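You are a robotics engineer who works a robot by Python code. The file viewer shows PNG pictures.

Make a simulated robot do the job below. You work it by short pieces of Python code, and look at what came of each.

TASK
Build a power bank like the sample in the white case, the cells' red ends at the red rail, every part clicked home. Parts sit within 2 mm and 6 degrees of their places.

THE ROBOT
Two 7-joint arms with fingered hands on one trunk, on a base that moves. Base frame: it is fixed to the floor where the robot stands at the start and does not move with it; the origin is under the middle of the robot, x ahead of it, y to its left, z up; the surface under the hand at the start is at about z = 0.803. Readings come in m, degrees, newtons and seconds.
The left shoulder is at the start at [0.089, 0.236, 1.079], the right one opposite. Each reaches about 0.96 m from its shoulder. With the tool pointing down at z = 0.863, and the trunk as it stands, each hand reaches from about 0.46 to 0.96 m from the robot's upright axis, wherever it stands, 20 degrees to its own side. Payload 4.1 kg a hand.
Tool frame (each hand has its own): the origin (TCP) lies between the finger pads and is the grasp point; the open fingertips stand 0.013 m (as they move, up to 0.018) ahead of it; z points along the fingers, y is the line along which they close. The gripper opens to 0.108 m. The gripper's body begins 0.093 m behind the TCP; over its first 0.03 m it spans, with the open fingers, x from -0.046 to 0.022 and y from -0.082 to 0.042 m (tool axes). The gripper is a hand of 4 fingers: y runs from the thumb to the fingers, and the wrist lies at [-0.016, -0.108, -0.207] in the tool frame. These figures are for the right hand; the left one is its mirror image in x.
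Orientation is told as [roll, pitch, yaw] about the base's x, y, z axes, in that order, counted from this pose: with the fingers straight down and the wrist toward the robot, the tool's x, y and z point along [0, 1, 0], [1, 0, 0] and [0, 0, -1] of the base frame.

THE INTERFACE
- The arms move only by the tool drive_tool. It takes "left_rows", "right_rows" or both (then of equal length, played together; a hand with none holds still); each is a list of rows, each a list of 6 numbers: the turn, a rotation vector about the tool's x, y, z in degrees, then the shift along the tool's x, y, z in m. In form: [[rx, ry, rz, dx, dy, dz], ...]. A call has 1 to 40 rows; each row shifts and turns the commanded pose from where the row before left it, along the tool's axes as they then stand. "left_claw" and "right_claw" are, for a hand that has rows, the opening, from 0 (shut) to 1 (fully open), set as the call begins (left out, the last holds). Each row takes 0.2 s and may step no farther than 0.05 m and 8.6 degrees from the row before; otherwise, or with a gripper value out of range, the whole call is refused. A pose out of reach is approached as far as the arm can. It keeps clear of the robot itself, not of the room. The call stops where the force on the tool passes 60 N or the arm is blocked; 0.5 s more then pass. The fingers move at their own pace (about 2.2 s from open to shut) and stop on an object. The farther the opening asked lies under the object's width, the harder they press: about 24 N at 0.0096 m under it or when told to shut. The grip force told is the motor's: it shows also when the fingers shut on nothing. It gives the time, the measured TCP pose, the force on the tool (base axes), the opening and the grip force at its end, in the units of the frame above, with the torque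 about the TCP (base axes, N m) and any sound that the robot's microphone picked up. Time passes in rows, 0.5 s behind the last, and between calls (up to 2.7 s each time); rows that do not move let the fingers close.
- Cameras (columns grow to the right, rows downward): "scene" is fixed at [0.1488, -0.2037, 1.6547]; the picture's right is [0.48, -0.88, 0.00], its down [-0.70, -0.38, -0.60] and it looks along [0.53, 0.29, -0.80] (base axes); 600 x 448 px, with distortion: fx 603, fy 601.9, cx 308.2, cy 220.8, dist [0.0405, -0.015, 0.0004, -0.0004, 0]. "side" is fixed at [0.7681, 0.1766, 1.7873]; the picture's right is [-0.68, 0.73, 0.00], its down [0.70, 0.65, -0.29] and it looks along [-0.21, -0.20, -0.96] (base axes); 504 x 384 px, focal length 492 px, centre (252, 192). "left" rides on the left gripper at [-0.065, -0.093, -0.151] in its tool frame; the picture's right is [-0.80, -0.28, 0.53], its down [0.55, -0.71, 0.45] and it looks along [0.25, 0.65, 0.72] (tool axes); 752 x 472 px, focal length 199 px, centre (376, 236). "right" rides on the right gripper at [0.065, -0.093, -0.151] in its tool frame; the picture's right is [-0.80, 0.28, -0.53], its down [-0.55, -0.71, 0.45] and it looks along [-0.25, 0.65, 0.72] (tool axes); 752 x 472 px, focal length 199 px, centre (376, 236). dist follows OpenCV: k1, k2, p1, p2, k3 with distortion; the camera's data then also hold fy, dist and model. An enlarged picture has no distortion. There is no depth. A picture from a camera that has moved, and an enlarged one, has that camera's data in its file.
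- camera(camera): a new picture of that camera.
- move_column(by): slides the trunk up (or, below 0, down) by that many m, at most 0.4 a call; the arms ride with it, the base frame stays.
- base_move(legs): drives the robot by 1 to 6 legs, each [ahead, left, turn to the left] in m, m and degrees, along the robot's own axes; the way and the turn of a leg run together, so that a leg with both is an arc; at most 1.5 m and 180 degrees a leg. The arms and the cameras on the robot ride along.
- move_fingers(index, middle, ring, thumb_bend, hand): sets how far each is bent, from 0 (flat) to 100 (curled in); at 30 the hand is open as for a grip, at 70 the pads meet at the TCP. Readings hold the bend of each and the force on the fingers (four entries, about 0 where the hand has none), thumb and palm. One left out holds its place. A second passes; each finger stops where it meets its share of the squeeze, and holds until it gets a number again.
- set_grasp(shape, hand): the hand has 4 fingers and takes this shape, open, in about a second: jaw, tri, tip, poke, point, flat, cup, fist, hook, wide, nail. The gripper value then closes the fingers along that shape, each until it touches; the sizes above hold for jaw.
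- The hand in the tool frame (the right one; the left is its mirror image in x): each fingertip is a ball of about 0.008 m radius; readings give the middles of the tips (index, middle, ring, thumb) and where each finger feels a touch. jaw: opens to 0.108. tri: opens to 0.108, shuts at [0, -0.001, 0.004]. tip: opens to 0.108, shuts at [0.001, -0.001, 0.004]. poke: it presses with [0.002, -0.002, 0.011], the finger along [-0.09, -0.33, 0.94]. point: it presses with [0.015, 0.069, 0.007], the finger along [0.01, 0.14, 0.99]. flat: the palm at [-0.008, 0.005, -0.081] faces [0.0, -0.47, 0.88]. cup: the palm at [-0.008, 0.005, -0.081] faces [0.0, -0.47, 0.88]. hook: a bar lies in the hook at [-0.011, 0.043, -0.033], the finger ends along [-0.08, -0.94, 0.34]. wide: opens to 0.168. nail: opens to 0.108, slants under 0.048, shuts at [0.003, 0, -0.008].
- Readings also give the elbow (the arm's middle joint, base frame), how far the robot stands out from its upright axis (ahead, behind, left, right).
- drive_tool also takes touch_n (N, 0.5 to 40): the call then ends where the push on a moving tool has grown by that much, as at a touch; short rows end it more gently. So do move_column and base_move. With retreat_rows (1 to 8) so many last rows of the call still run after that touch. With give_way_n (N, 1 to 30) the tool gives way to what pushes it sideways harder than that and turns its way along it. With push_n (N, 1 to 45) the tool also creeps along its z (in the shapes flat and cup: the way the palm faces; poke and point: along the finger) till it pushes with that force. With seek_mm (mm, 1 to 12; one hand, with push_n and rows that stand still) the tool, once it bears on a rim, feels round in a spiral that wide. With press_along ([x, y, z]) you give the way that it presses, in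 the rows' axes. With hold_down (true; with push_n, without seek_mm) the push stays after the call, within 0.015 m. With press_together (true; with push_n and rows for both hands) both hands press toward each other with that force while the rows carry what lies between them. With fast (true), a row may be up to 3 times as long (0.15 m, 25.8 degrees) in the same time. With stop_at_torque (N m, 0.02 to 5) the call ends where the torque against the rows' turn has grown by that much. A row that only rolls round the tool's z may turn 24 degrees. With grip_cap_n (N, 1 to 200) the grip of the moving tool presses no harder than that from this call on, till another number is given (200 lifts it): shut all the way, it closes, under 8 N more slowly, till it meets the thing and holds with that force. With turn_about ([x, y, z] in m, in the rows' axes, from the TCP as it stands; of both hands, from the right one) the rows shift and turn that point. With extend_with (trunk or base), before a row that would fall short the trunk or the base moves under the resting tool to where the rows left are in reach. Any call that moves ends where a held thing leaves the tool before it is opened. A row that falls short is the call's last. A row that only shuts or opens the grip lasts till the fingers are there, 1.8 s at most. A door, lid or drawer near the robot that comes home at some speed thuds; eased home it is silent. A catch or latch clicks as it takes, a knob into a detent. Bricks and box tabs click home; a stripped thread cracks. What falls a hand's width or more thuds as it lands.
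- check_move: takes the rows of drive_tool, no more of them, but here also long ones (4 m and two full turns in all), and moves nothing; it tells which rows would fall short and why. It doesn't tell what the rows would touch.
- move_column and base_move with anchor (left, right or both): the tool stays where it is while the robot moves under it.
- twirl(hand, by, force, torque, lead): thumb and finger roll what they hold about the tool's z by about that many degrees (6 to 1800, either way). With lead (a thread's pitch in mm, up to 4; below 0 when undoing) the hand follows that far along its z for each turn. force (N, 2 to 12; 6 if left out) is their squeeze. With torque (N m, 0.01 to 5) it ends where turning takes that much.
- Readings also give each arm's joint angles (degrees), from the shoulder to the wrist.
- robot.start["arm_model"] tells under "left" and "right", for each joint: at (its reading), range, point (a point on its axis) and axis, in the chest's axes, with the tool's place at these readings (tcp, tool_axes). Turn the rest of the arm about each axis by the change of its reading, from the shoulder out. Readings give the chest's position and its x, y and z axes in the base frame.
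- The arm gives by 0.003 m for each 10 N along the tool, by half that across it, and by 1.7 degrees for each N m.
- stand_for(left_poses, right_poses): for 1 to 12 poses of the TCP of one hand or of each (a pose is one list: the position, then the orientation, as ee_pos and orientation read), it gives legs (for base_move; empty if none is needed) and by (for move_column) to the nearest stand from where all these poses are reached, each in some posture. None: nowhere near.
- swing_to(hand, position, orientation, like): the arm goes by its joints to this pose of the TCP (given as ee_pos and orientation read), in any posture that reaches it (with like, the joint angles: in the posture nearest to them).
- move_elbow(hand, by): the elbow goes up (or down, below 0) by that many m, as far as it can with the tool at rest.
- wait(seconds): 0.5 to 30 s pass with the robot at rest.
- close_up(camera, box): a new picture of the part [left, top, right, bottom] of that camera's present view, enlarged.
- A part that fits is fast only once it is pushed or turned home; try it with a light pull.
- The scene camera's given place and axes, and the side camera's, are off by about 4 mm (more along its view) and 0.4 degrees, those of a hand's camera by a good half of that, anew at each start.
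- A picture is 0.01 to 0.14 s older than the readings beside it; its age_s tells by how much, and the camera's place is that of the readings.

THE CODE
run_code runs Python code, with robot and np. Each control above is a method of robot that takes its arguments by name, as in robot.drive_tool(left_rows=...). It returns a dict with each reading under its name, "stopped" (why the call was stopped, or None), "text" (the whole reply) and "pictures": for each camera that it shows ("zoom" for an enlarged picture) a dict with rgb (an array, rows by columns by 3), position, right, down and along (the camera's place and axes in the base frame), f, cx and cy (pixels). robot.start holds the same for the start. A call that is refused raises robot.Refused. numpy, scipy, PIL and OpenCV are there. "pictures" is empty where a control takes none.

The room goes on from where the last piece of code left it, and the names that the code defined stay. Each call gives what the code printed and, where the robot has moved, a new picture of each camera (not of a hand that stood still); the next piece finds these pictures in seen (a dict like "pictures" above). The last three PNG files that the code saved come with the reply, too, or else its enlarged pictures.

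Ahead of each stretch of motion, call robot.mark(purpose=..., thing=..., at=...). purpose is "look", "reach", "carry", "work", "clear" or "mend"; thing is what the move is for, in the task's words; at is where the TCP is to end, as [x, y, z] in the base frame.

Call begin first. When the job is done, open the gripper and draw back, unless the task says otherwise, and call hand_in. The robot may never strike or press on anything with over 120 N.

Request:
begin()

```text
The code runs in /workdir/runs/start0.
time: 0.0
left_ee_pos: [0.575, 0.3506, 1.1107]
left_orientation: [-0.1, 0.1, 0.1]
left_ft_force: [0.3, -0.4, 0.0]
left_torque: [0.03, 0.03, -0.02]
left_width: 0.1077
left_grip_force: 0.0
left_shape: jaw
left_bend: [30.0, 30.0, 30.0, 30.0]
left_finger forces: [0.1, 0.0, 0.0, 0.0, 0.0, 0.0]
left_fingertips: [[-0.0089, 0.0613, 0.0042], [0.0097, 0.0619, 0.0043], [0.0282, 0.0624, 0.0002], [0.0072, -0.0609, 0.0017]]
left_joint angles: [61.3, 76.8, -18.5, 122.1, 79.9, -101.3, 52.9]
left_elbow: [0.2812, 0.5673, 1.1093]
right_ee_pos: [0.6493, -0.1492, 1.0581]
right_orientation: [0.0, 0.2, 0.0]
right_ft_force: [0.2, 0.1, 0.2]
right_torque: [0.01, -0.01, -0.02]
right_width: 0.1079
right_grip_force: 0.0
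right_shape: jaw
right_bend: [30.0, 30.0, 30.0, 30.0]
right_finger forces: [0.1, 0.0, 0.0, 0.1, 0.0, 0.0]
right_fingertips: [[0.0091, 0.0612, 0.004], [-0.0093, 0.0621, 0.0036], [-0.0279, 0.0619, -0.0002], [-0.0074, -0.061, 0.0026]]
right_joint angles: [85.5, 56.4, -47.2, 95.0, -111.1, 94.2, -128.2]
right_elbow: [0.4018, -0.4469, 1.1525]
trunk travel left (down, up): [-0.575, 0.365]
robot x, y, heading: [0.0031, -0.0028, -0.2]
stands out: [0.731, 0.289, 0.649, 0.528]
chest position: [0.0047, 0.0013, 1.0679]
chest axes: [[1.0, 0.0, -0.0042], [0.0, 1.0, -0.0007], [0.0042, 0.0007, 1.0]]
at 0 s; pictures: scene, right, left, side
```

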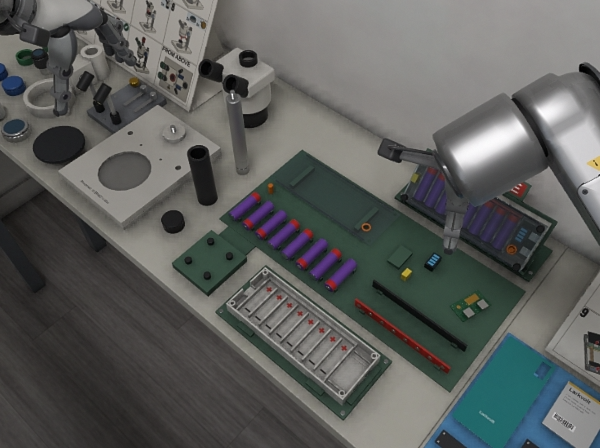

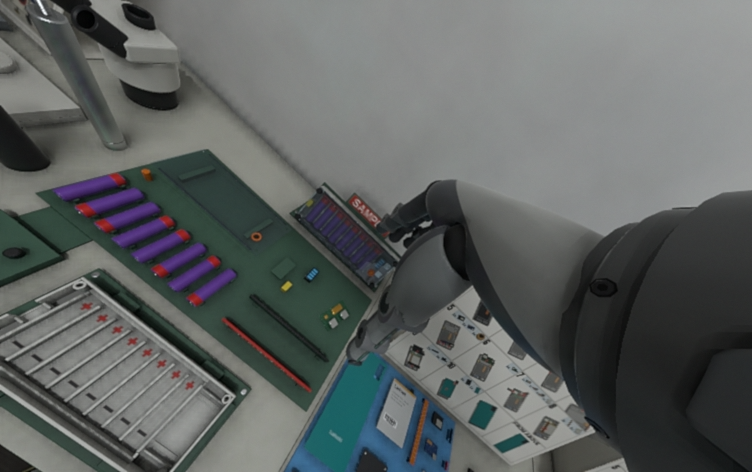

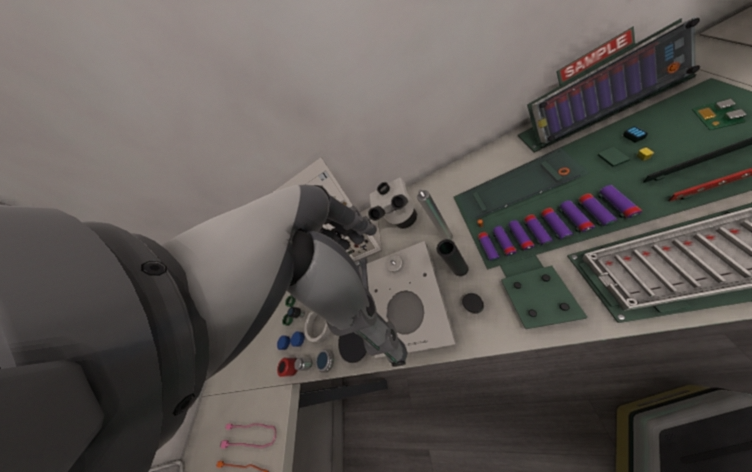

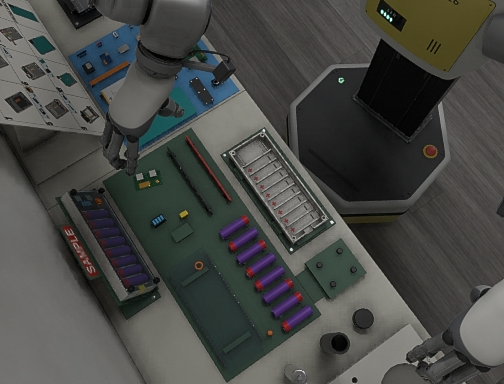

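```python
from PIL import Image
import cv2
print(robot.start.keys())
for k,v in robot.start['pictures'].items():
    print(k,{a:(b if a!='rgb' else b.shape) for a,b in v.items()})
Z={}
def zoom(cam,box,name=None):
    r=robot.close_up(camera=cam,box=list(box))
    p=r['pictures']['zoom']
    if name:
        Z[name]=p
        Image.fromarray(p['rgb']).save(name+'.png')
    return p
p=zoom('scene',[210,250,400,430],'a')
print({a:(b if a!='rgb' else b.shape) for a,b in p.items()})
zoom('side',[50,175,185,325],'b')
zoom('left',[510,10,720,160],'c')
```

```text
dict_keys(['stopped', 'text', 'time', 'left_ee_pos', 'left_orientation', 'left_ft_force', 'left_torque', 'left_width', 'left_grip_force', 'left_shape', 'left_bend', 'left_finger forces', 'left_fingertips', 'left_joint angles', 'left_elbow', 'right_ee_pos', 'right_orientation', 'right_ft_force', 'right_torque', 'right_width', 'right_grip_force', 'right_shape', 'right_bend', 'right_finger forces', 'right_fingertips', 'right_joint angles', 'right_elbow', 'trunk travel left (down, up)', 'robot x, y, heading', 'stands out', 'chest position', 'chest axes', 'pictures', 'arm_model'])
scene {'position': array([ 0.1488, -0.2037,  1.6547]), 'right': array([ 0.4778, -0.8785,  0.    ]), 'down': array([-0.7037, -0.3828, -0.5986]), 'along': array([ 0.5258,  0.286 , -0.8011]), 'f': 603.0, 'cx': 308.2, 'cy': 220.8, 'fy': 601.9, 'dist': array([ 0.0405, -0.015 ,  0.0004, -0.0004,  0.    ]), 'model': 'radial', 'age_s': 0.129, 'rgb': (448, 600, 3)}
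right {'position': array([ 0.5556, -0.0833,  1.2091]), 'right': array([ 0.2845, -0.7978,  0.5315]), 'down': array([-0.7059, -0.5495, -0.447 ]), 'along': array([ 0.6487, -0.2481, -0.7196]), 'f': 199.0, 'cx': 376.0, 'cy': 236.0, 'age_s': 0.118, 'rgb': (472, 752, 3)}
left {'position': array([0.4842, 0.2867, 1.2613]), 'right': array([-0.2836, -0.7988, -0.5307]), 'down': array([-0.7061,  0.5484, -0.448 ]), 'along': array([ 0.6488,  0.2477, -0.7195]), 'f': 199.0, 'cx': 376.0, 'cy': 236.0, 'age_s': 0.108, 'rgb': (472, 752, 3)}
side {'position': array([0.7681, 0.1766, 1.7873]), 'right': array([-0.6834,  0.73  ,  0.    ]), 'down': array([ 0.699 ,  0.6544, -0.2885]), 'along': array([-0.2106, -0.1972, -0.9575]), 'f': 491.5, 'cx': 252.0, 'cy': 192.0, 'age_s': 0.12, 'rgb': (384, 504, 3)}
{'position': array([ 0.1488, -0.2037,  1.6547]), 'right': array([ 0.4778, -0.8785,  0.    ]), 'down': array([-0.7037, -0.3828, -0.5986]), 'along': array([ 0.5258,  0.286 , -0.8011]), 'f': 1502.3, 'cx': 307.8, 'cy': -72.8, 'age_s': 0.129, 'rgb': (447, 600, 3)}
at 0 s; pictures: a.png, b.png, c.png
```

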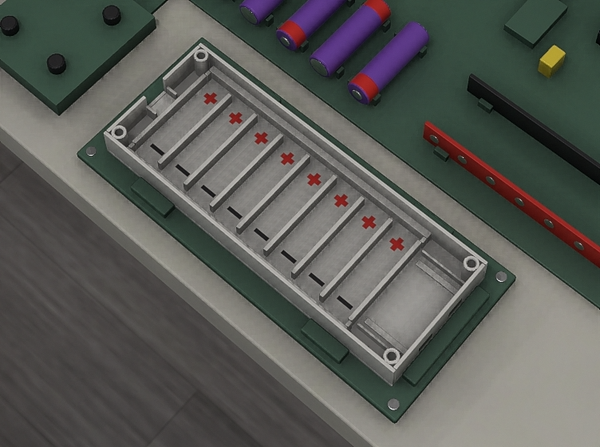

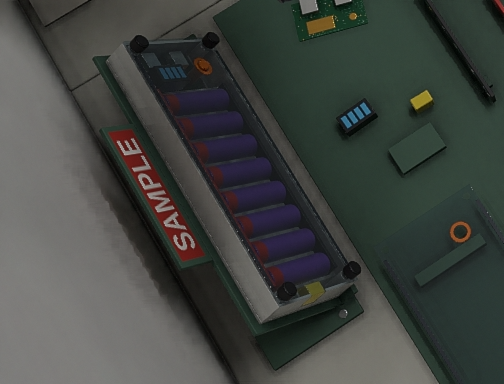

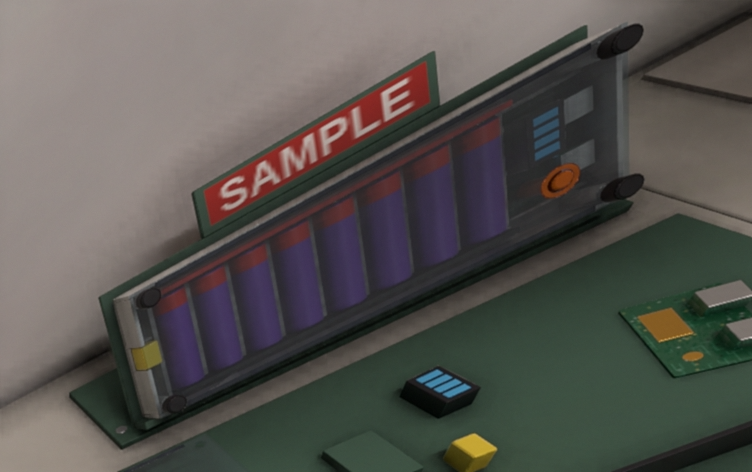

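```python
zoom('scene',[370,230,510,335],'a')
zoom('scene',[250,140,410,260],'b')
zoom('scene',[160,215,270,300],'c')
```

```text
at 0 s; pictures: a.png, b.png, c.png
```

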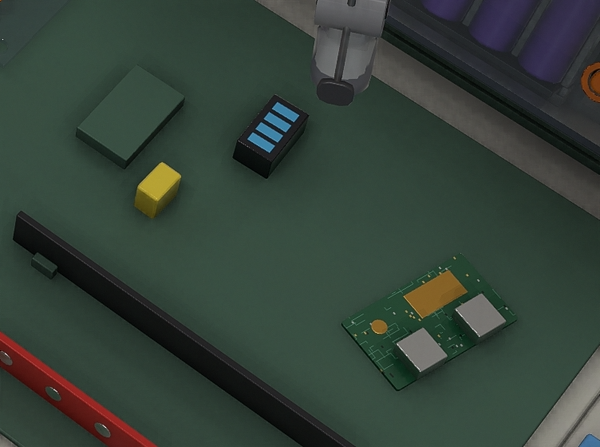

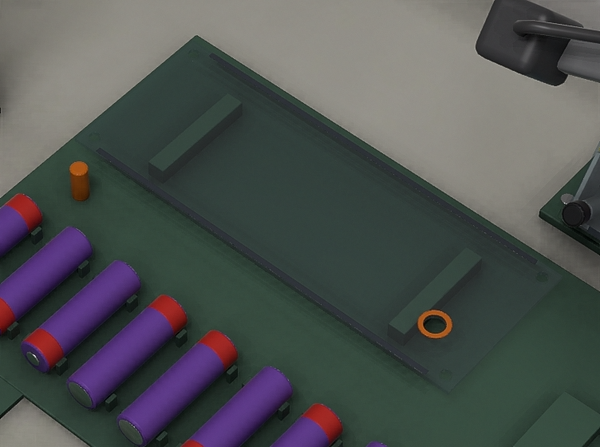

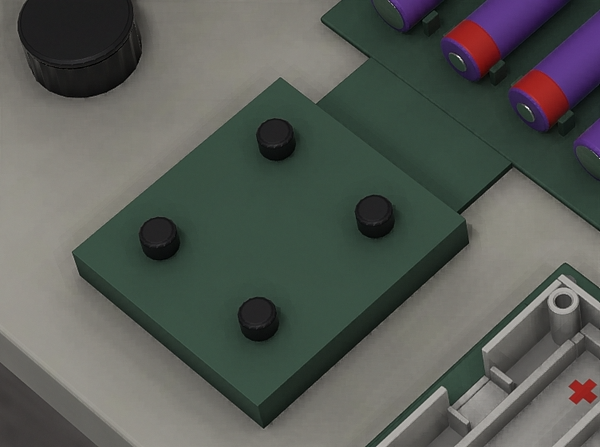

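```python
zoom('scene',[470,190,570,290],'a')
zoom('right',[280,170,420,300],'b')
zoom('left',[640,15,720,95],'c')
```

```text
at 0 s; pictures: a.png, b.png, c.png
```

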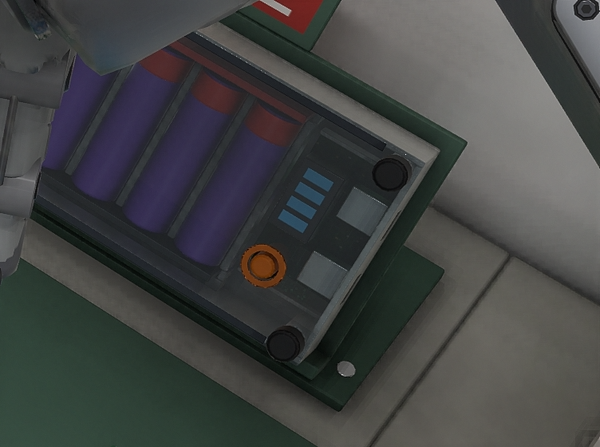

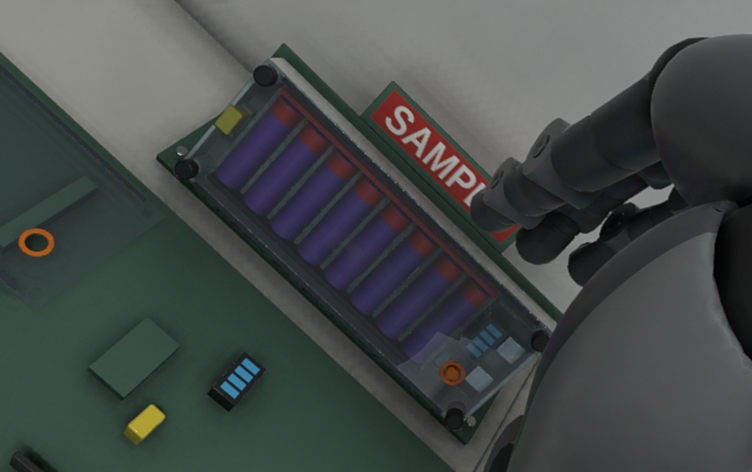

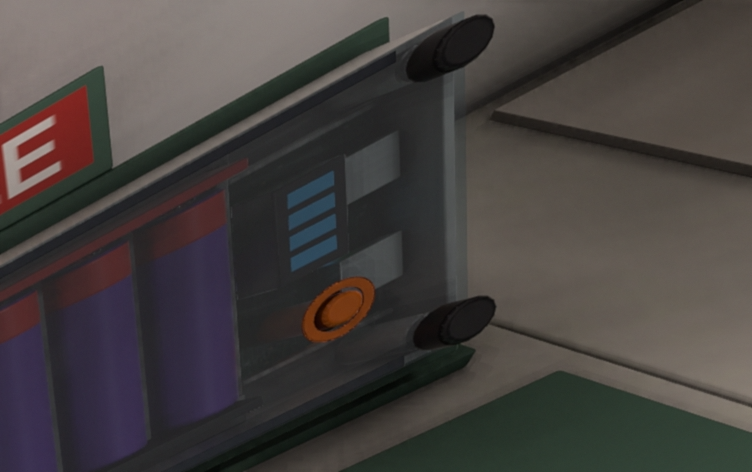

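```python
zoom('scene',[215,255,315,330],'a')
zoom('scene',[300,335,400,410],'b')
zoom('scene',[260,295,360,370],'c')
```

```text
at 0 s; pictures: a.png, b.png, c.png
```

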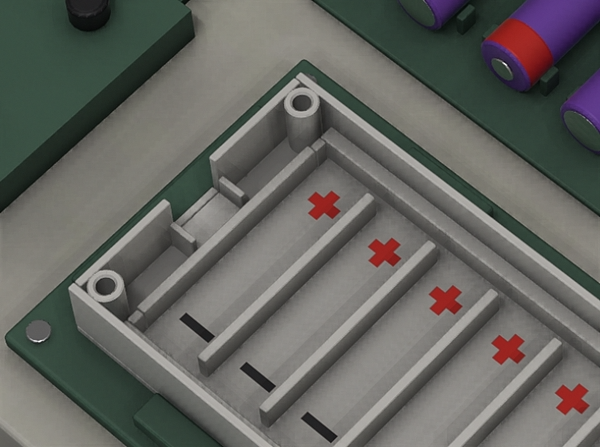

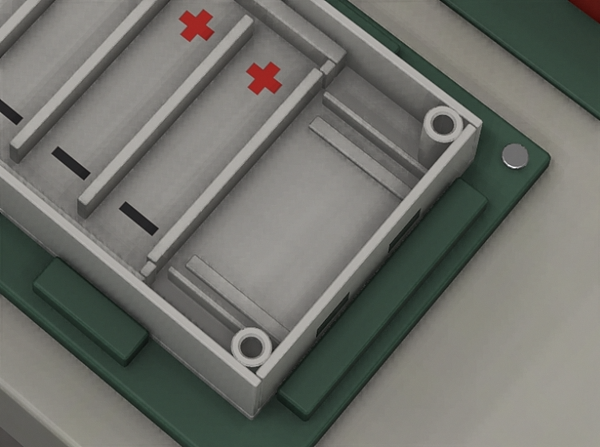

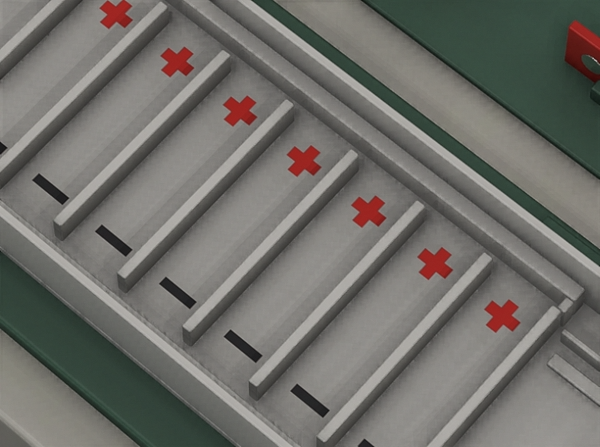

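```python
zoom('side',[215,120,305,188],'a')
zoom('side',[255,185,345,253],'b')
zoom('right',[100,340,260,472],'c')
```

```text
at 0 s; pictures: a.png, b.png, c.png
```

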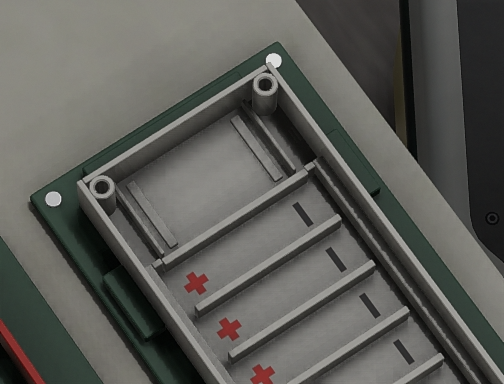

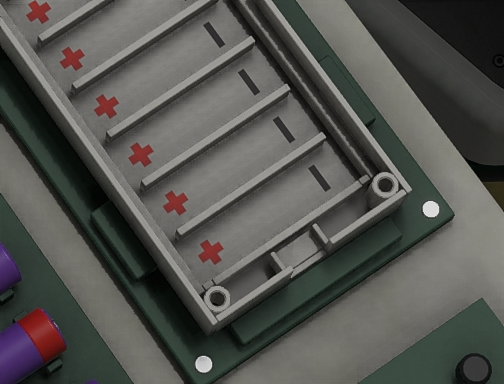

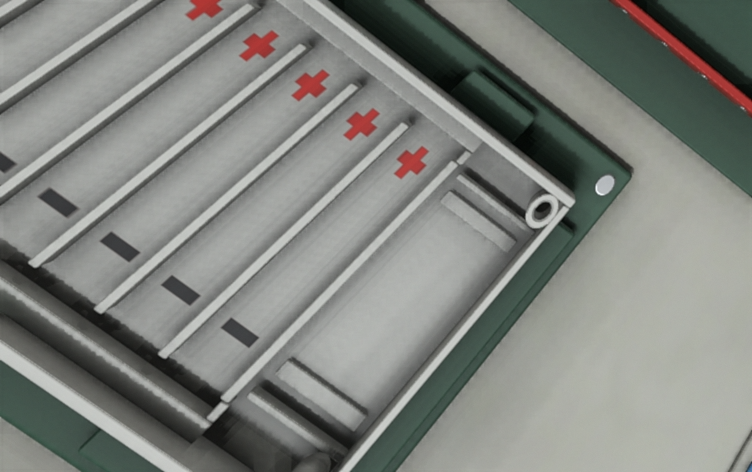

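```python
zoom('scene',[345,270,445,345],'a')
zoom('scene',[395,310,495,385],'b')
zoom('scene',[440,280,500,325],'c')
```

```text
at 0 s; pictures: a.png, b.png, c.png
```

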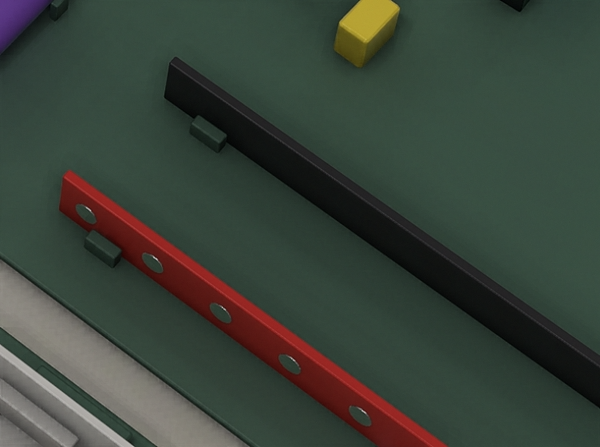

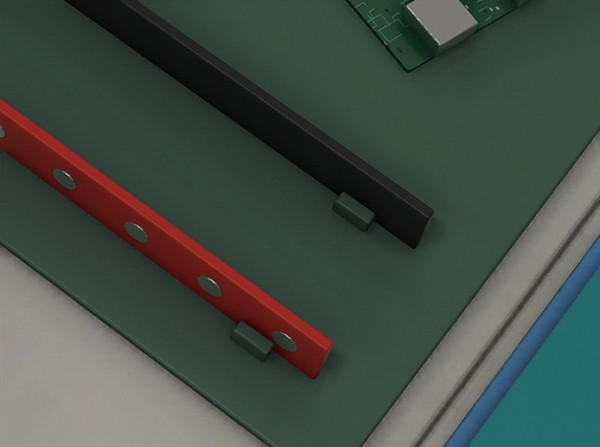

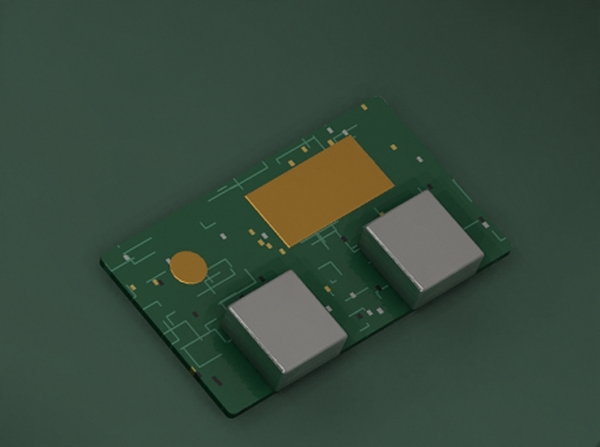

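```python
zoom('side',[150,130,250,220],'a')
zoom('side',[125,160,209,245],'b')
zoom('right',[210,245,360,400],'c')
```

```text
at 0 s; pictures: a.png, b.png, c.png
```

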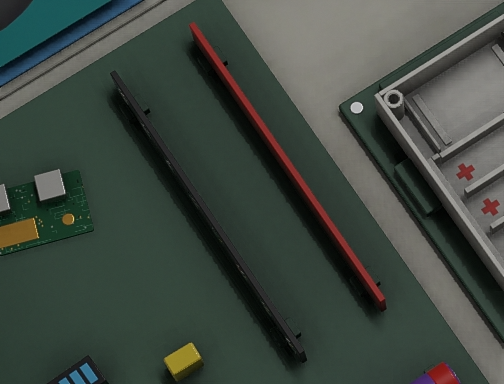

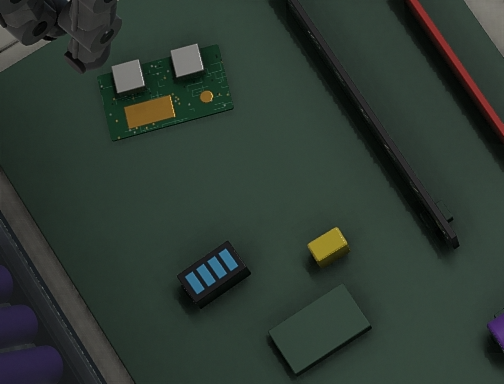

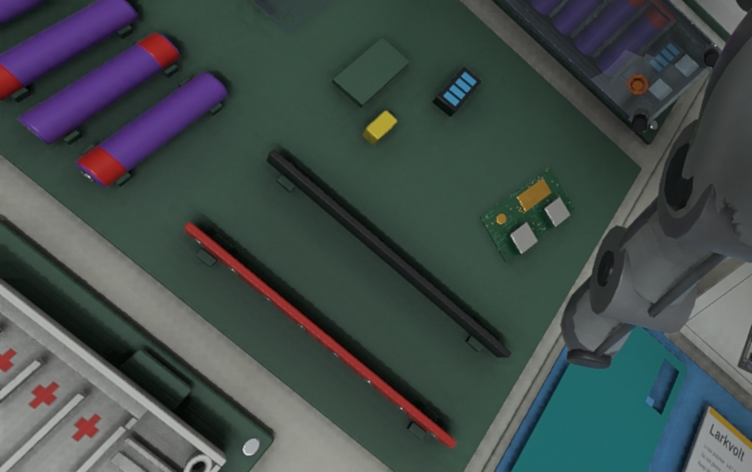

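```python
import time, pickle
from scipy.spatial.transform import Rotation as Rot
SZ={'scene':(600,448),'side':(504,384),'left':(752,472),'right':(752,472)}
def camR(p): 
    R=np.array([p['right'],p['down'],p['along']],float)
    u,s,vt=np.linalg.svd(R); return u@vt
def mosaic(cam,box,s=6):
    W,H=SZ[cam]; tw,th=W/s,H/s
    base=robot.start['pictures'][cam]
    F=base['f']*s
    x0,y0,x1,y1=box
    nx=max(1,int(np.ceil((x1-x0-tw)/(tw*0.9)))+1); ny=max(1,int(np.ceil((y1-y0-th)/(th*0.9)))+1)
    OW,OH=int((x1-x0)*s),int((y1-y0)*s)
    cx=(base['cx']-x0)*s; cy=(base['cy']-y0)*s
    acc=np.zeros((OH,OW,3),np.float32); ws=np.zeros((OH,OW),np.float32)
    for a in np.linspace(x0,max(x0,x1-tw),nx):
        for b in np.linspace(y0,max(y0,y1-th),ny):
            a_=min(a,W-tw); b_=min(b,H-th)
            p=robot.close_up(camera=cam,box=[float(a_),float(b_),float(a_+tw),float(b_+th)])['pictures']['zoom']
            k=F/p['f']
            M=np.array([[k,0,cx-k*p['cx']],[0,k,cy-k*p['cy']]])
            h,w=p['rgb'].shape[:2]
            wt=np.minimum.outer(np.minimum(np.arange(h)+1,h-np.arange(h)),np.minimum(np.arange(w)+1,w-np.arange(w))).astype(np.float32)
            im=cv2.warpAffine(p['rgb'].astype(np.float32),M,(OW,OH),flags=cv2.INTER_LINEAR,borderMode=cv2.BORDER_REPLICATE)
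            wt=cv2.warpAffine(wt,M,(OW,OH),flags=cv2.INTER_LINEAR)
            acc+=im*wt[...,None]; ws+=wt
    out=dict(rgb=(acc/np.maximum(ws,1e-6)[...,None]).clip(0,255).astype(np.uint8),position=np.array(p['position']),right=p['right'],down=p['down'],along=p['along'],f=F,cx=cx,cy=cy,cam=cam)
    return out
def proj(p,P):
    P=np.asarray(P,float); Q=(P-p['position'])@camR(p).T
    return np.stack([p['f']*Q[...,0]/Q[...,2]+p['cx'],p['f']*Q[...,1]/Q[...,2]+p['cy']],-1)
def ray(p,uv):
    uv=np.asarray(uv,float)
    d=np.stack([(uv[...,0]-p['cx'])/p['f'],(uv[...,1]-p['cy'])/p['f'],np.ones(uv.shape[:-1])],-1)@camR(p)
    return d/np.linalg.norm(d,axis=-1,keepdims=True)
def onz(p,uv,z):
    d=ray(p,uv); t=(z-p['position'][2])/d[...,2]
    return p['position']+d*t[...,None]
def tri(obs):
    A=np.zeros((3,3));b=np.zeros(3)
    for p,uv in obs:
        d=ray(p,uv); M=np.eye(3)-np.outer(d,d); A+=M; b+=M@p['position']
    X=np.linalg.solve(A,b)
    return X,[float(np.linalg.norm(np.cross(ray(p,uv),X-p['position']))) for p,uv in obs]
t=time.time()
M0={}
M0['scene']=mosaic('scene',[160,140,580,430])
print(time.time()-t)
M0['side']=mosaic('side',[50,115,375,384])
print(time.time()-t)
for k in M0: print(M0[k]['rgb'].shape)
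Image.fromarray(M0['scene']['rgb']).save('a.png')
Image.fromarray(M0['side']['rgb']).save('b.png')
```

```text
29.74396514892578
45.08246827125549
(1740, 2520, 3)
(1614, 1950, 3)
at 0 s; pictures: b.png
```

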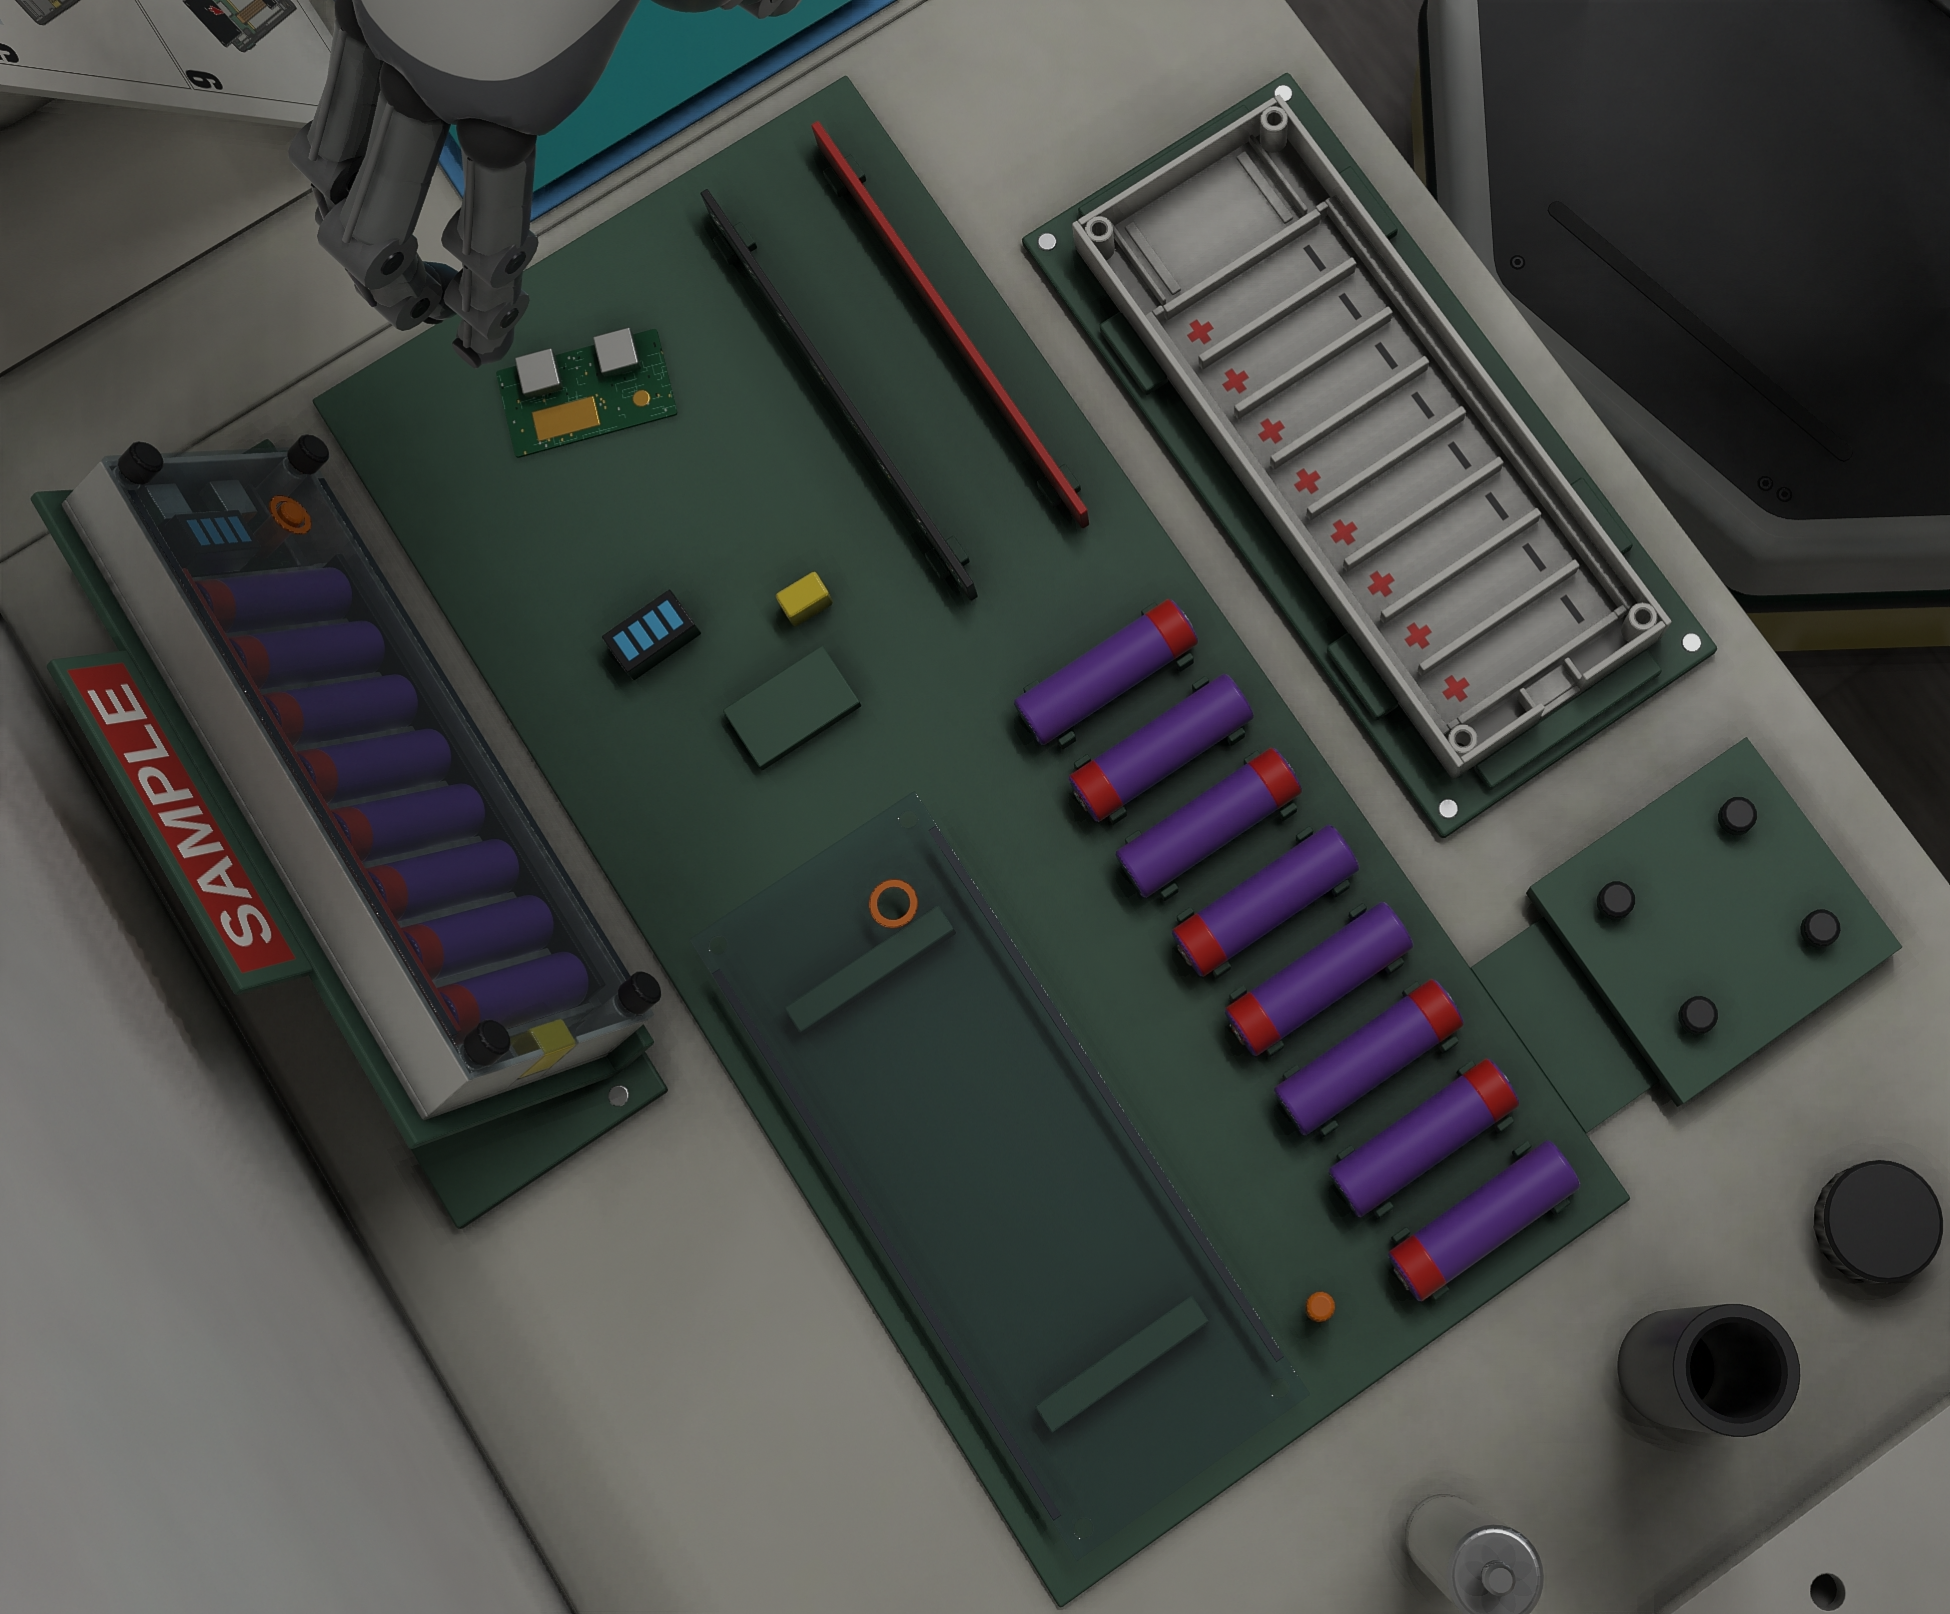

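```python
t=time.time()
M0['right']=mosaic('right',[0,140,420,472])
M0['left']=mosaic('left',[445,10,752,340])
print(time.time()-t)
for k in M0:
    print(M0[k]['rgb'].shape)
    Image.fromarray(M0[k]['rgb']).save('m0_%s.jpg'%k,quality=92)
pickle.dump(M0,open('M0.pkl','wb'))
import os; print(os.getcwd())
```

```text
38.41358232498169
(1740, 2520, 3)
(1614, 1950, 3)
(1992, 2520, 3)
(1980, 1842, 3)
/workdir/runs/start0
at 0 s; pictures: 105_zoom.png, 106_zoom.png, 107_zoom.png
```

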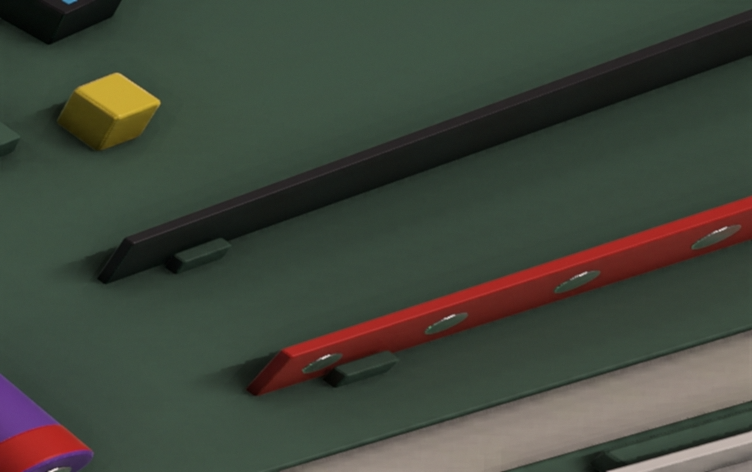

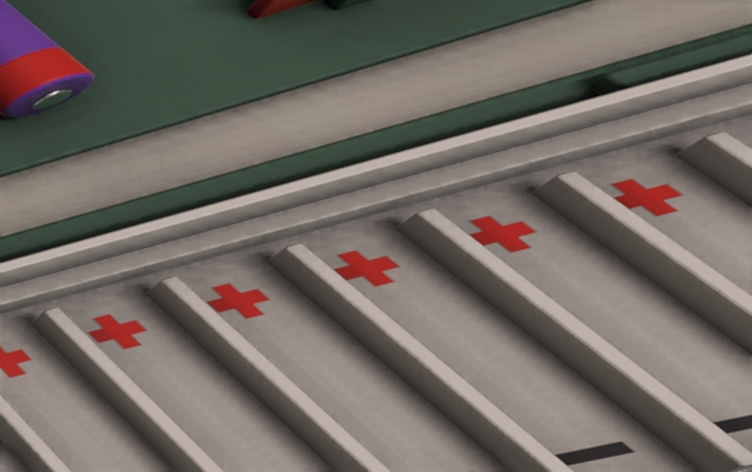

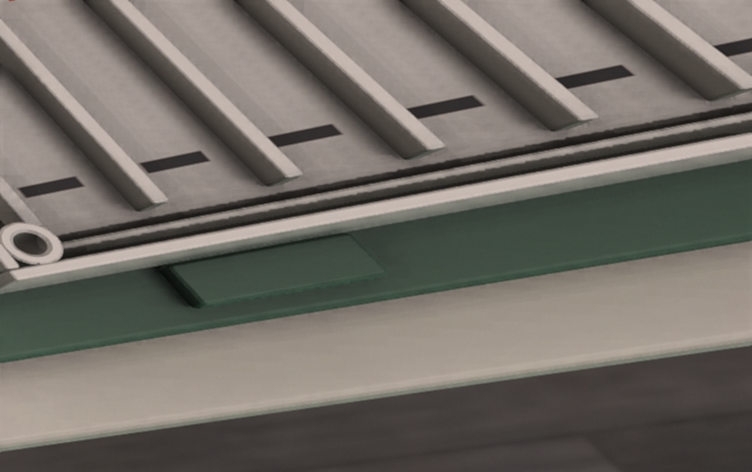

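View /workdir/runs/start0/m0_scene.jpg

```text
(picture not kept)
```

View /workdir/runs/start0/m0_right.jpg

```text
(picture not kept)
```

View /workdir/runs/start0/m0_left.jpg

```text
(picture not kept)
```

```python
from scipy.optimize import least_squares
from scipy import ndimage as ndi
def blob(p,uv,r=30,thr=0.5):
    im=p['rgb'].astype(np.float32); u,v=int(round(uv[0])),int(round(uv[1]))
    x0,y0=max(0,u-r),max(0,v-r)
    w=im[y0:v+r+1,x0:u+r+1]; w=cv2.GaussianBlur(w,(0,0),0.8)
    c=np.median(im[v-1:v+2,u-1:u+2].reshape(-1,3),0)
    d=np.linalg.norm(w-c,axis=2)
    bg=np.median(np.concatenate([d[0],d[-1],d[:,0],d[:,-1]]))
    m=d<bg*thr
    lab,n=ndi.label(m); l=lab[v-y0,u-x0]
    if l==0: return np.array(uv,float)
    ys,xs=np.nonzero(lab==l)
    return np.array([xs.mean()+x0,ys.mean()+y0])
raw={'scene':dict(k=2520/2312,plus=[(600,822),(656,865),(713,910),(771,955),(830,1001),(890,1048),(950,1096),(1012,1144)],
 minus=[(483,935),(539,981),(596,1028),(654,1075),(713,1123),(773,1172),(835,1222),(897,1273)],
 b=dict(dNL=(337,939),dNR=(1005,1497),dFR=(1243,1216),gc=(1641,917),gr=(1714,875),sR=(2032,729)),
 m=dict(bFL=(580,728),bNL=(398,897),bFR=(1177,1187),bNR=(1000,1391),ring=(1135,479),mFL=(782,52),mNL=(326,433),mNR=(1592,1385),mFR=(2007,832))),
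'side':dict(k=1,plus=[(1455,688),(1418,635),(1380,583),(1343,532),(1307,481),(1271,430),(1235,380),(1200,331)],
 minus=[(1572,608),(1534,557),(1497,505),(1459,455),(1423,404),(1386,355),(1350,306),(1314,257)],
 b=dict(dFL=(1448,808),dNL=(1691,642),dFR=(1047,241),gc=(641,398),gr=(566,419),sL=(619,1095)),
 m=dict(dNR=(1283,93),bFL=(1462,739),bNL=(1642,616),bNR=(1273,119),bFR=(1099,229),ring=(893,903),mFL=(1059,1606),mNL=(1629,1198),mNR=(847,76),mFR=(313,402))),
'right':dict(k=2520/2161,plus=[(446,855),(526,916),(604,976),(682,1036),(758,1094),(832,1151),(905,1207),(977,1262)],
 minus=[(94,1052),(191,1121),(285,1188),(378,1255),(469,1320),(558,1384),(645,1446),(730,1507)],
 b=dict(dFL=(491,691),dFR=(1255,1294),gc=(1678,909),gr=(1733,869),sL=(1525,368),sR=(1936,751)),
 m=dict(bFL=(409,746),bFR=(1165,1332),ring=(1319,497),mFL=(1070,46),mNL=(181,273),mNR=(1576,1398),mFR=(1915,825))),
'left':dict(k=1,plus=[(985,1519),(1093,1491),(1208,1462),(1329,1431),(1457,1398)],minus=[],
 b=dict(dFL=(776,1480),dNL=(1057,1841),gc=(1624,679),gr=(1571,619),sL=(535,819)),
 m=dict(bFL=(889,1477),bNL=(1121,1752),ring=(714,967),mFL=(49,1122),mNL=(254,1556),mFR=(1597,407)))}
OBS=[] # (pic, name, uv, sigma_px)
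for cam,d in raw.items():
    p=M0[cam];k=d['k']
    items=[('p%d'%i,u) for i,u in enumerate(d['plus'])]+[('n%d'%i,u) for i,u in enumerate(d['minus'])]+list(d['b'].items())
    for n,u in items:
        u=np.array(u)*k; r={'scene':28,'side':22,'right':50,'left':42}[cam]
        if n=='gr': r=62
        if n in('gc','sL','sR'): r=18 if cam!='left' else 26
        if n[0]=='d': r={'scene':20,'side':14,'right':34,'left':28}[cam]
        b=blob(p,u,r)
        if np.linalg.norm(b-u)>2.5: print(cam,n,np.round(b-u,1))
        OBS.append((p,n,b,0.6))
    for n,u in d['m'].items(): OBS.append((p,n,np.array(u)*k,1.3 if n[0]!='m' else 2.0))
def corr(p,c):
    # c: rotvec (cam axes, rad), shift (cam axes)
    R=camR(p); q=dict(p); R2=Rot.from_rotvec(c[:3]).as_matrix().T@R
    q['right'],q['down'],q['along']=R2; q['position']=p['position']+c[3:6]@R
    return q
CAMS=['scene','side','right','left']
def BA(OBS,extra=None,verbose=True):
    names=sorted({o[1] for o in OBS}); idx={n:i for i,n in enumerate(names)}
    X0=[]
    for n in names:
        ob=[(o[0],o[2]) for o in OBS if o[1]==n]
        X0.append(tri(ob)[0] if len(ob)>1 else onz(ob[0][0],ob[0][1],0.81))
    pics=[]; 
    for o in OBS:
        if not any(o[0] is q for q in pics): pics.append(o[0])
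    grp=[[o for o in OBS if o[0] is q] for q in pics]
    G=[(np.array([idx[o[1]] for o in g]),np.array([o[2] for o in g]),np.array([o[3] for o in g])) for g in grp]
    nh=len(pics)
    def unpack(x): return x[:24].reshape(4,6),x[24:24+6*nh].reshape(nh,6),x[24+6*nh:].reshape(-1,3)
    sig=np.array([[.005]*3+[.003,.003,.006]]*2+[[.003]*3+[.0018,.0018,.003]]*2)
    def res(x):
        C,E,X=unpack(x); r=[(C/sig).ravel()]
        for j,(q,(ii,uv,s)) in enumerate(zip(pics,G)):
            hand=q['cam'] in('left','right')
            r.append(E[j]/(np.array([.001]*3+[.0003]*3) if hand else 1e-6))
            r.append(((proj(corr(q,C[CAMS.index(q['cam'])]+E[j]),X[ii])-uv)/s[:,None]).ravel())
        for grp_,s in (([n for n in names if n[0]=='m' and len(n)==3],.0003),([n for n in names if n[0] in 'pn' and len(n)==2],.0002),([n for n in names if n[0]=='d' and len(n)==3],.0002),([n for n in names if n[0]=='b' and len(n)==3],.0002)):
            z=X[[idx[n] for n in grp_],2]; r.append((z-z.mean())/s)
        if extra: r.append(extra(C,{n:X[idx[n]] for n in names}))
        return np.concatenate(r)
    x0=np.concatenate([np.zeros(24+6*nh),np.ravel(X0)])
    s=least_squares(res,x0,x_scale=1e-3,loss='soft_l1',f_scale=2.0)
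    C,E,X=unpack(s.x)
    if verbose:
        for c,n in zip(C,CAMS): print(n,np.round(np.degrees(c[:3]),2),np.round(c[3:]*1000,1))
        for j,(q,(ii,uv,sg)) in enumerate(zip(pics,G)):
            e=proj(corr(q,C[CAMS.index(q['cam'])]+E[j]),X[ii])-uv
            print(q['cam'],len(ii),'rms',np.round(np.sqrt((e**2).mean()),2),'max',np.round(np.abs(e).max(),1),'E',np.round(np.degrees(E[j,:3]),2),np.round(E[j,3:]*1e3,2))
    return dict(zip(CAMS,C)),{n:X[idx[n]] for n in names},[(q,E[j]) for j,q in enumerate(pics)]
CC,PT,EE=BA(OBS)
for n,x in PT.items(): print(n,np.round(x*1000,1))
```

```text
right sR [-2.1 -5.2]
scene [0.07 0.06 0.19] [-0.8  0.8  3.8]
side [ 0.13 -0.08 -0.07] [ 1.  -0.2 -1.2]
right [ 0.04  0.01 -0.12] [0.2 0.4 2.6]
left [-0.08  0.1   0.08] [-0.6 -0.5 -1.9]
scene 31 rms 0.28 max 1.3 E [0. 0. 0.] [-0.  0.  0.]
side 32 rms 0.43 max 2.2 E [ 0. -0. -0.] [ 0. -0. -0.]
right 29 rms 0.28 max 1.2 E [ 0.    0.   -0.01] [0.   0.01 0.02]
left 16 rms 0.41 max 1.3 E [-0.01  0.01  0.01] [-0.02 -0.01 -0.02]
bFL [568.6 102.9 828.8]
bFR [ 520.7 -109.8  828.8]
bNL [496.2 119.1 828.8]
bNR [448.6 -93.5 828.8]
dFL [585.4 113.5 807.2]
dFR [ 531.1 -126.7  807.2]
dNL [485.7 136.  807.2]
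dNR [ 431.8 -104.2  807.2]
gc [ 670.4 -190.1  804.7]
gr [ 693.5 -203.8  804.8]
mFL [854.9 192.8 802.2]
mFR [ 749.7 -274.9  802.3]
mNL [639.1 241.4 802.3]
mNR [ 534.  -226.3  802.2]
n0 [505.4  98.6 809.4]
n1 [500.5  77.  809.4]
n2 [495.6  55.5 809.4]
n3 [490.8  33.9 809.4]
n4 [485.9  12.3 809.4]
n5 [481.1  -9.2 809.4]
n6 [476.2 -30.9 809.4]
n7 [471.4 -52.3 809.4]
p0 [553.3  88.1 809.4]
p1 [548.4  66.5 809.4]
p2 [543.6  45.  809.4]
p3 [538.7  23.4 809.4]
p4 [533.8   1.7 809.4]
p5 [529.  -19.8 809.4]
p6 [524.1 -41.4 809.4]
p7 [519.3 -62.9 809.4]
ring [735.4   1.8 816.3]
sL [841.4 -20.8 806.8]
sR [ 789.  -271.5  801.9]
at 0 s; pictures: none, as the robot has not moved
```

```python
def setframe():
    global O,YAW,RC
    O=np.mean([PT[n] for n in('bFL','bFR','bNL','bNR')],0); O[2]=0
    v=(PT['p0']-PT['p7']+PT['n0']-PT['n7']+PT['bFL']-PT['bFR']+PT['bNL']-PT['bNR'])
    YAW=-np.degrees(np.arctan2(v[0],v[1])); RC=Rot.from_euler('z',YAW,degrees=True).as_matrix()
setframe()
def W(c): return np.asarray(c,float)/1000@RC.T+O      # case mm -> base m
def Cc(w): return (np.asarray(w,float)-O)@RC*1000     # base m -> case mm
def cp(p):
    if p.get('done'): return p
    c=CC[p['cam']].copy()
    for q,e in EE:
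        if q is p: c=c+e
    q=corr(p,c); q['done']=True; return q
def plane(p,org,ex,ey,xr,yr,s=8,gain=1.0,grid=10,gamma=1.0):
    # picture: columns along ex (xr), rows along ey (yr); case mm
    q=cp(p); nx=int(abs(xr[1]-xr[0])*s); ny=int(abs(yr[1]-yr[0])*s)
    a=xr[0]+np.sign(xr[1]-xr[0])*np.arange(nx)/s; b=yr[0]+np.sign(yr[1]-yr[0])*np.arange(ny)/s
    P=np.array(org,float)+a[None,:,None]*np.array(ex,float)+b[:,None,None]*np.array(ey,float)
    uv=proj(q,W(P)).astype(np.float32)
    im=cv2.remap(p['rgb'],uv[...,0],uv[...,1],cv2.INTER_CUBIC)
    im=(255*((im/255.)*gain).clip(0,1)**gamma).astype(np.uint8).copy()
    if grid:
        ov=im.copy()
        for g in np.arange(np.ceil(min(xr)/grid)*grid,max(xr),grid):
            x=int(round(abs(g-xr[0])*s)); cv2.line(ov,(x,0),(x,ny),(0,255,255),1)
        for g in np.arange(np.ceil(min(yr)/grid)*grid,max(yr),grid):
            y=int(round(abs(g-yr[0])*s)); cv2.line(ov,(0,y),(nx,y),(0,255,255),1)
        im=cv2.addWeighted(im,0.75,ov,0.25,0)
        for g in np.arange(np.ceil(min(xr)/grid)*grid,max(xr),grid):
            x=int(round(abs(g-xr[0])*s)); cv2.putText(im,'%g'%g,(x+2,11),cv2.FONT_HERSHEY_SIMPLEX,0.36,(255,255,0),1,cv2.LINE_AA)
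        for g in np.arange(np.ceil(min(yr)/grid)*grid,max(yr),grid):
            y=int(round(abs(g-yr[0])*s)); cv2.putText(im,'%g'%g,(1,y-2),cv2.FONT_HERSHEY_SIMPLEX,0.36,(255,255,0),1,cv2.LINE_AA)
    return im
def ortho(p,z,ur,vr,s=8,**k):
    return plane(p,[0,0,z],[0,1,0],[1,0,0],(max(vr),min(vr)),(max(ur),min(ur)),s,**k)
def save(im,n='a'): Image.fromarray(im).save(n+'.png')
def hs(L):
    h=max(i.shape[0] for i in L); return np.hstack([np.pad(i,((0,h-i.shape[0]),(0,4),(0,0))) for i in L])
def vs(L):
    w=max(i.shape[1] for i in L); return np.vstack([np.pad(i,((0,4),(0,w-i.shape[1]),(0,0))) for i in L])
print(O,YAW)
for n,x in PT.items(): print(n,np.round(Cc(x),1),end='; ')
save(vs([hs([ortho(M0[c],821,(-50,50),(70,122),9,gain=1.3,grid=5) for c in ('side','scene','right','left')])]),'a')
save(vs([hs([ortho(M0[c],821,(-50,50),(-122,-55),9,gain=1.3,grid=5) for c in ('side','scene','right')])]),'b')
```

```text
[0.50850408 0.00467491 0.        ] -12.662373080182318
bFL [ 37.1 109.  828.8]; bFR [  37.  -109.1  828.8]; bNL [-37.1 108.9 828.8]; bNR [ -36.9 -108.9  828.8]; dFL [ 51.2 123.  807.2]; dFR [  50.9 -123.2  807.2]; dNL [-51.  123.1 807.2]; dNR [ -51.  -123.   807.2]; gc [ 200.6 -154.6  804.7]; gr [ 226.2 -162.9  804.8]; mFL [296.7 259.5 802.2]; mFR [ 296.6 -219.9  802.3]; mNL [ 75.5 259.6 802.3]; mNR [  75.5 -219.8  802.2]; n0 [-23.7  91.  809.4]; n1 [-23.7  68.8 809.4]; n2 [-23.7  46.8 809.4]; n3 [-23.7  24.6 809.4]; n4 [-23.7   2.5 809.4]; n5 [-23.7 -19.6 809.4]; n6 [-23.7 -41.8 809.4]; n7 [-23.7 -63.8 809.4]; p0 [ 25.4  91.2 809.4]; p1 [ 25.4  69.1 809.4]; p2 [ 25.4  47.  809.4]; p3 [ 25.4  24.9 809.4]; p4 [ 25.4   2.7 809.4]; p5 [ 25.4 -19.4 809.4]; p6 [ 25.3 -41.5 809.4]; p7 [ 25.3 -63.6 809.4]; ring [222.1  46.9 816.3]; sL [330.4  48.1 806.8]; sR [ 334.2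 -208.   801.9];
at 0 s; pictures: a.png, b.png
```

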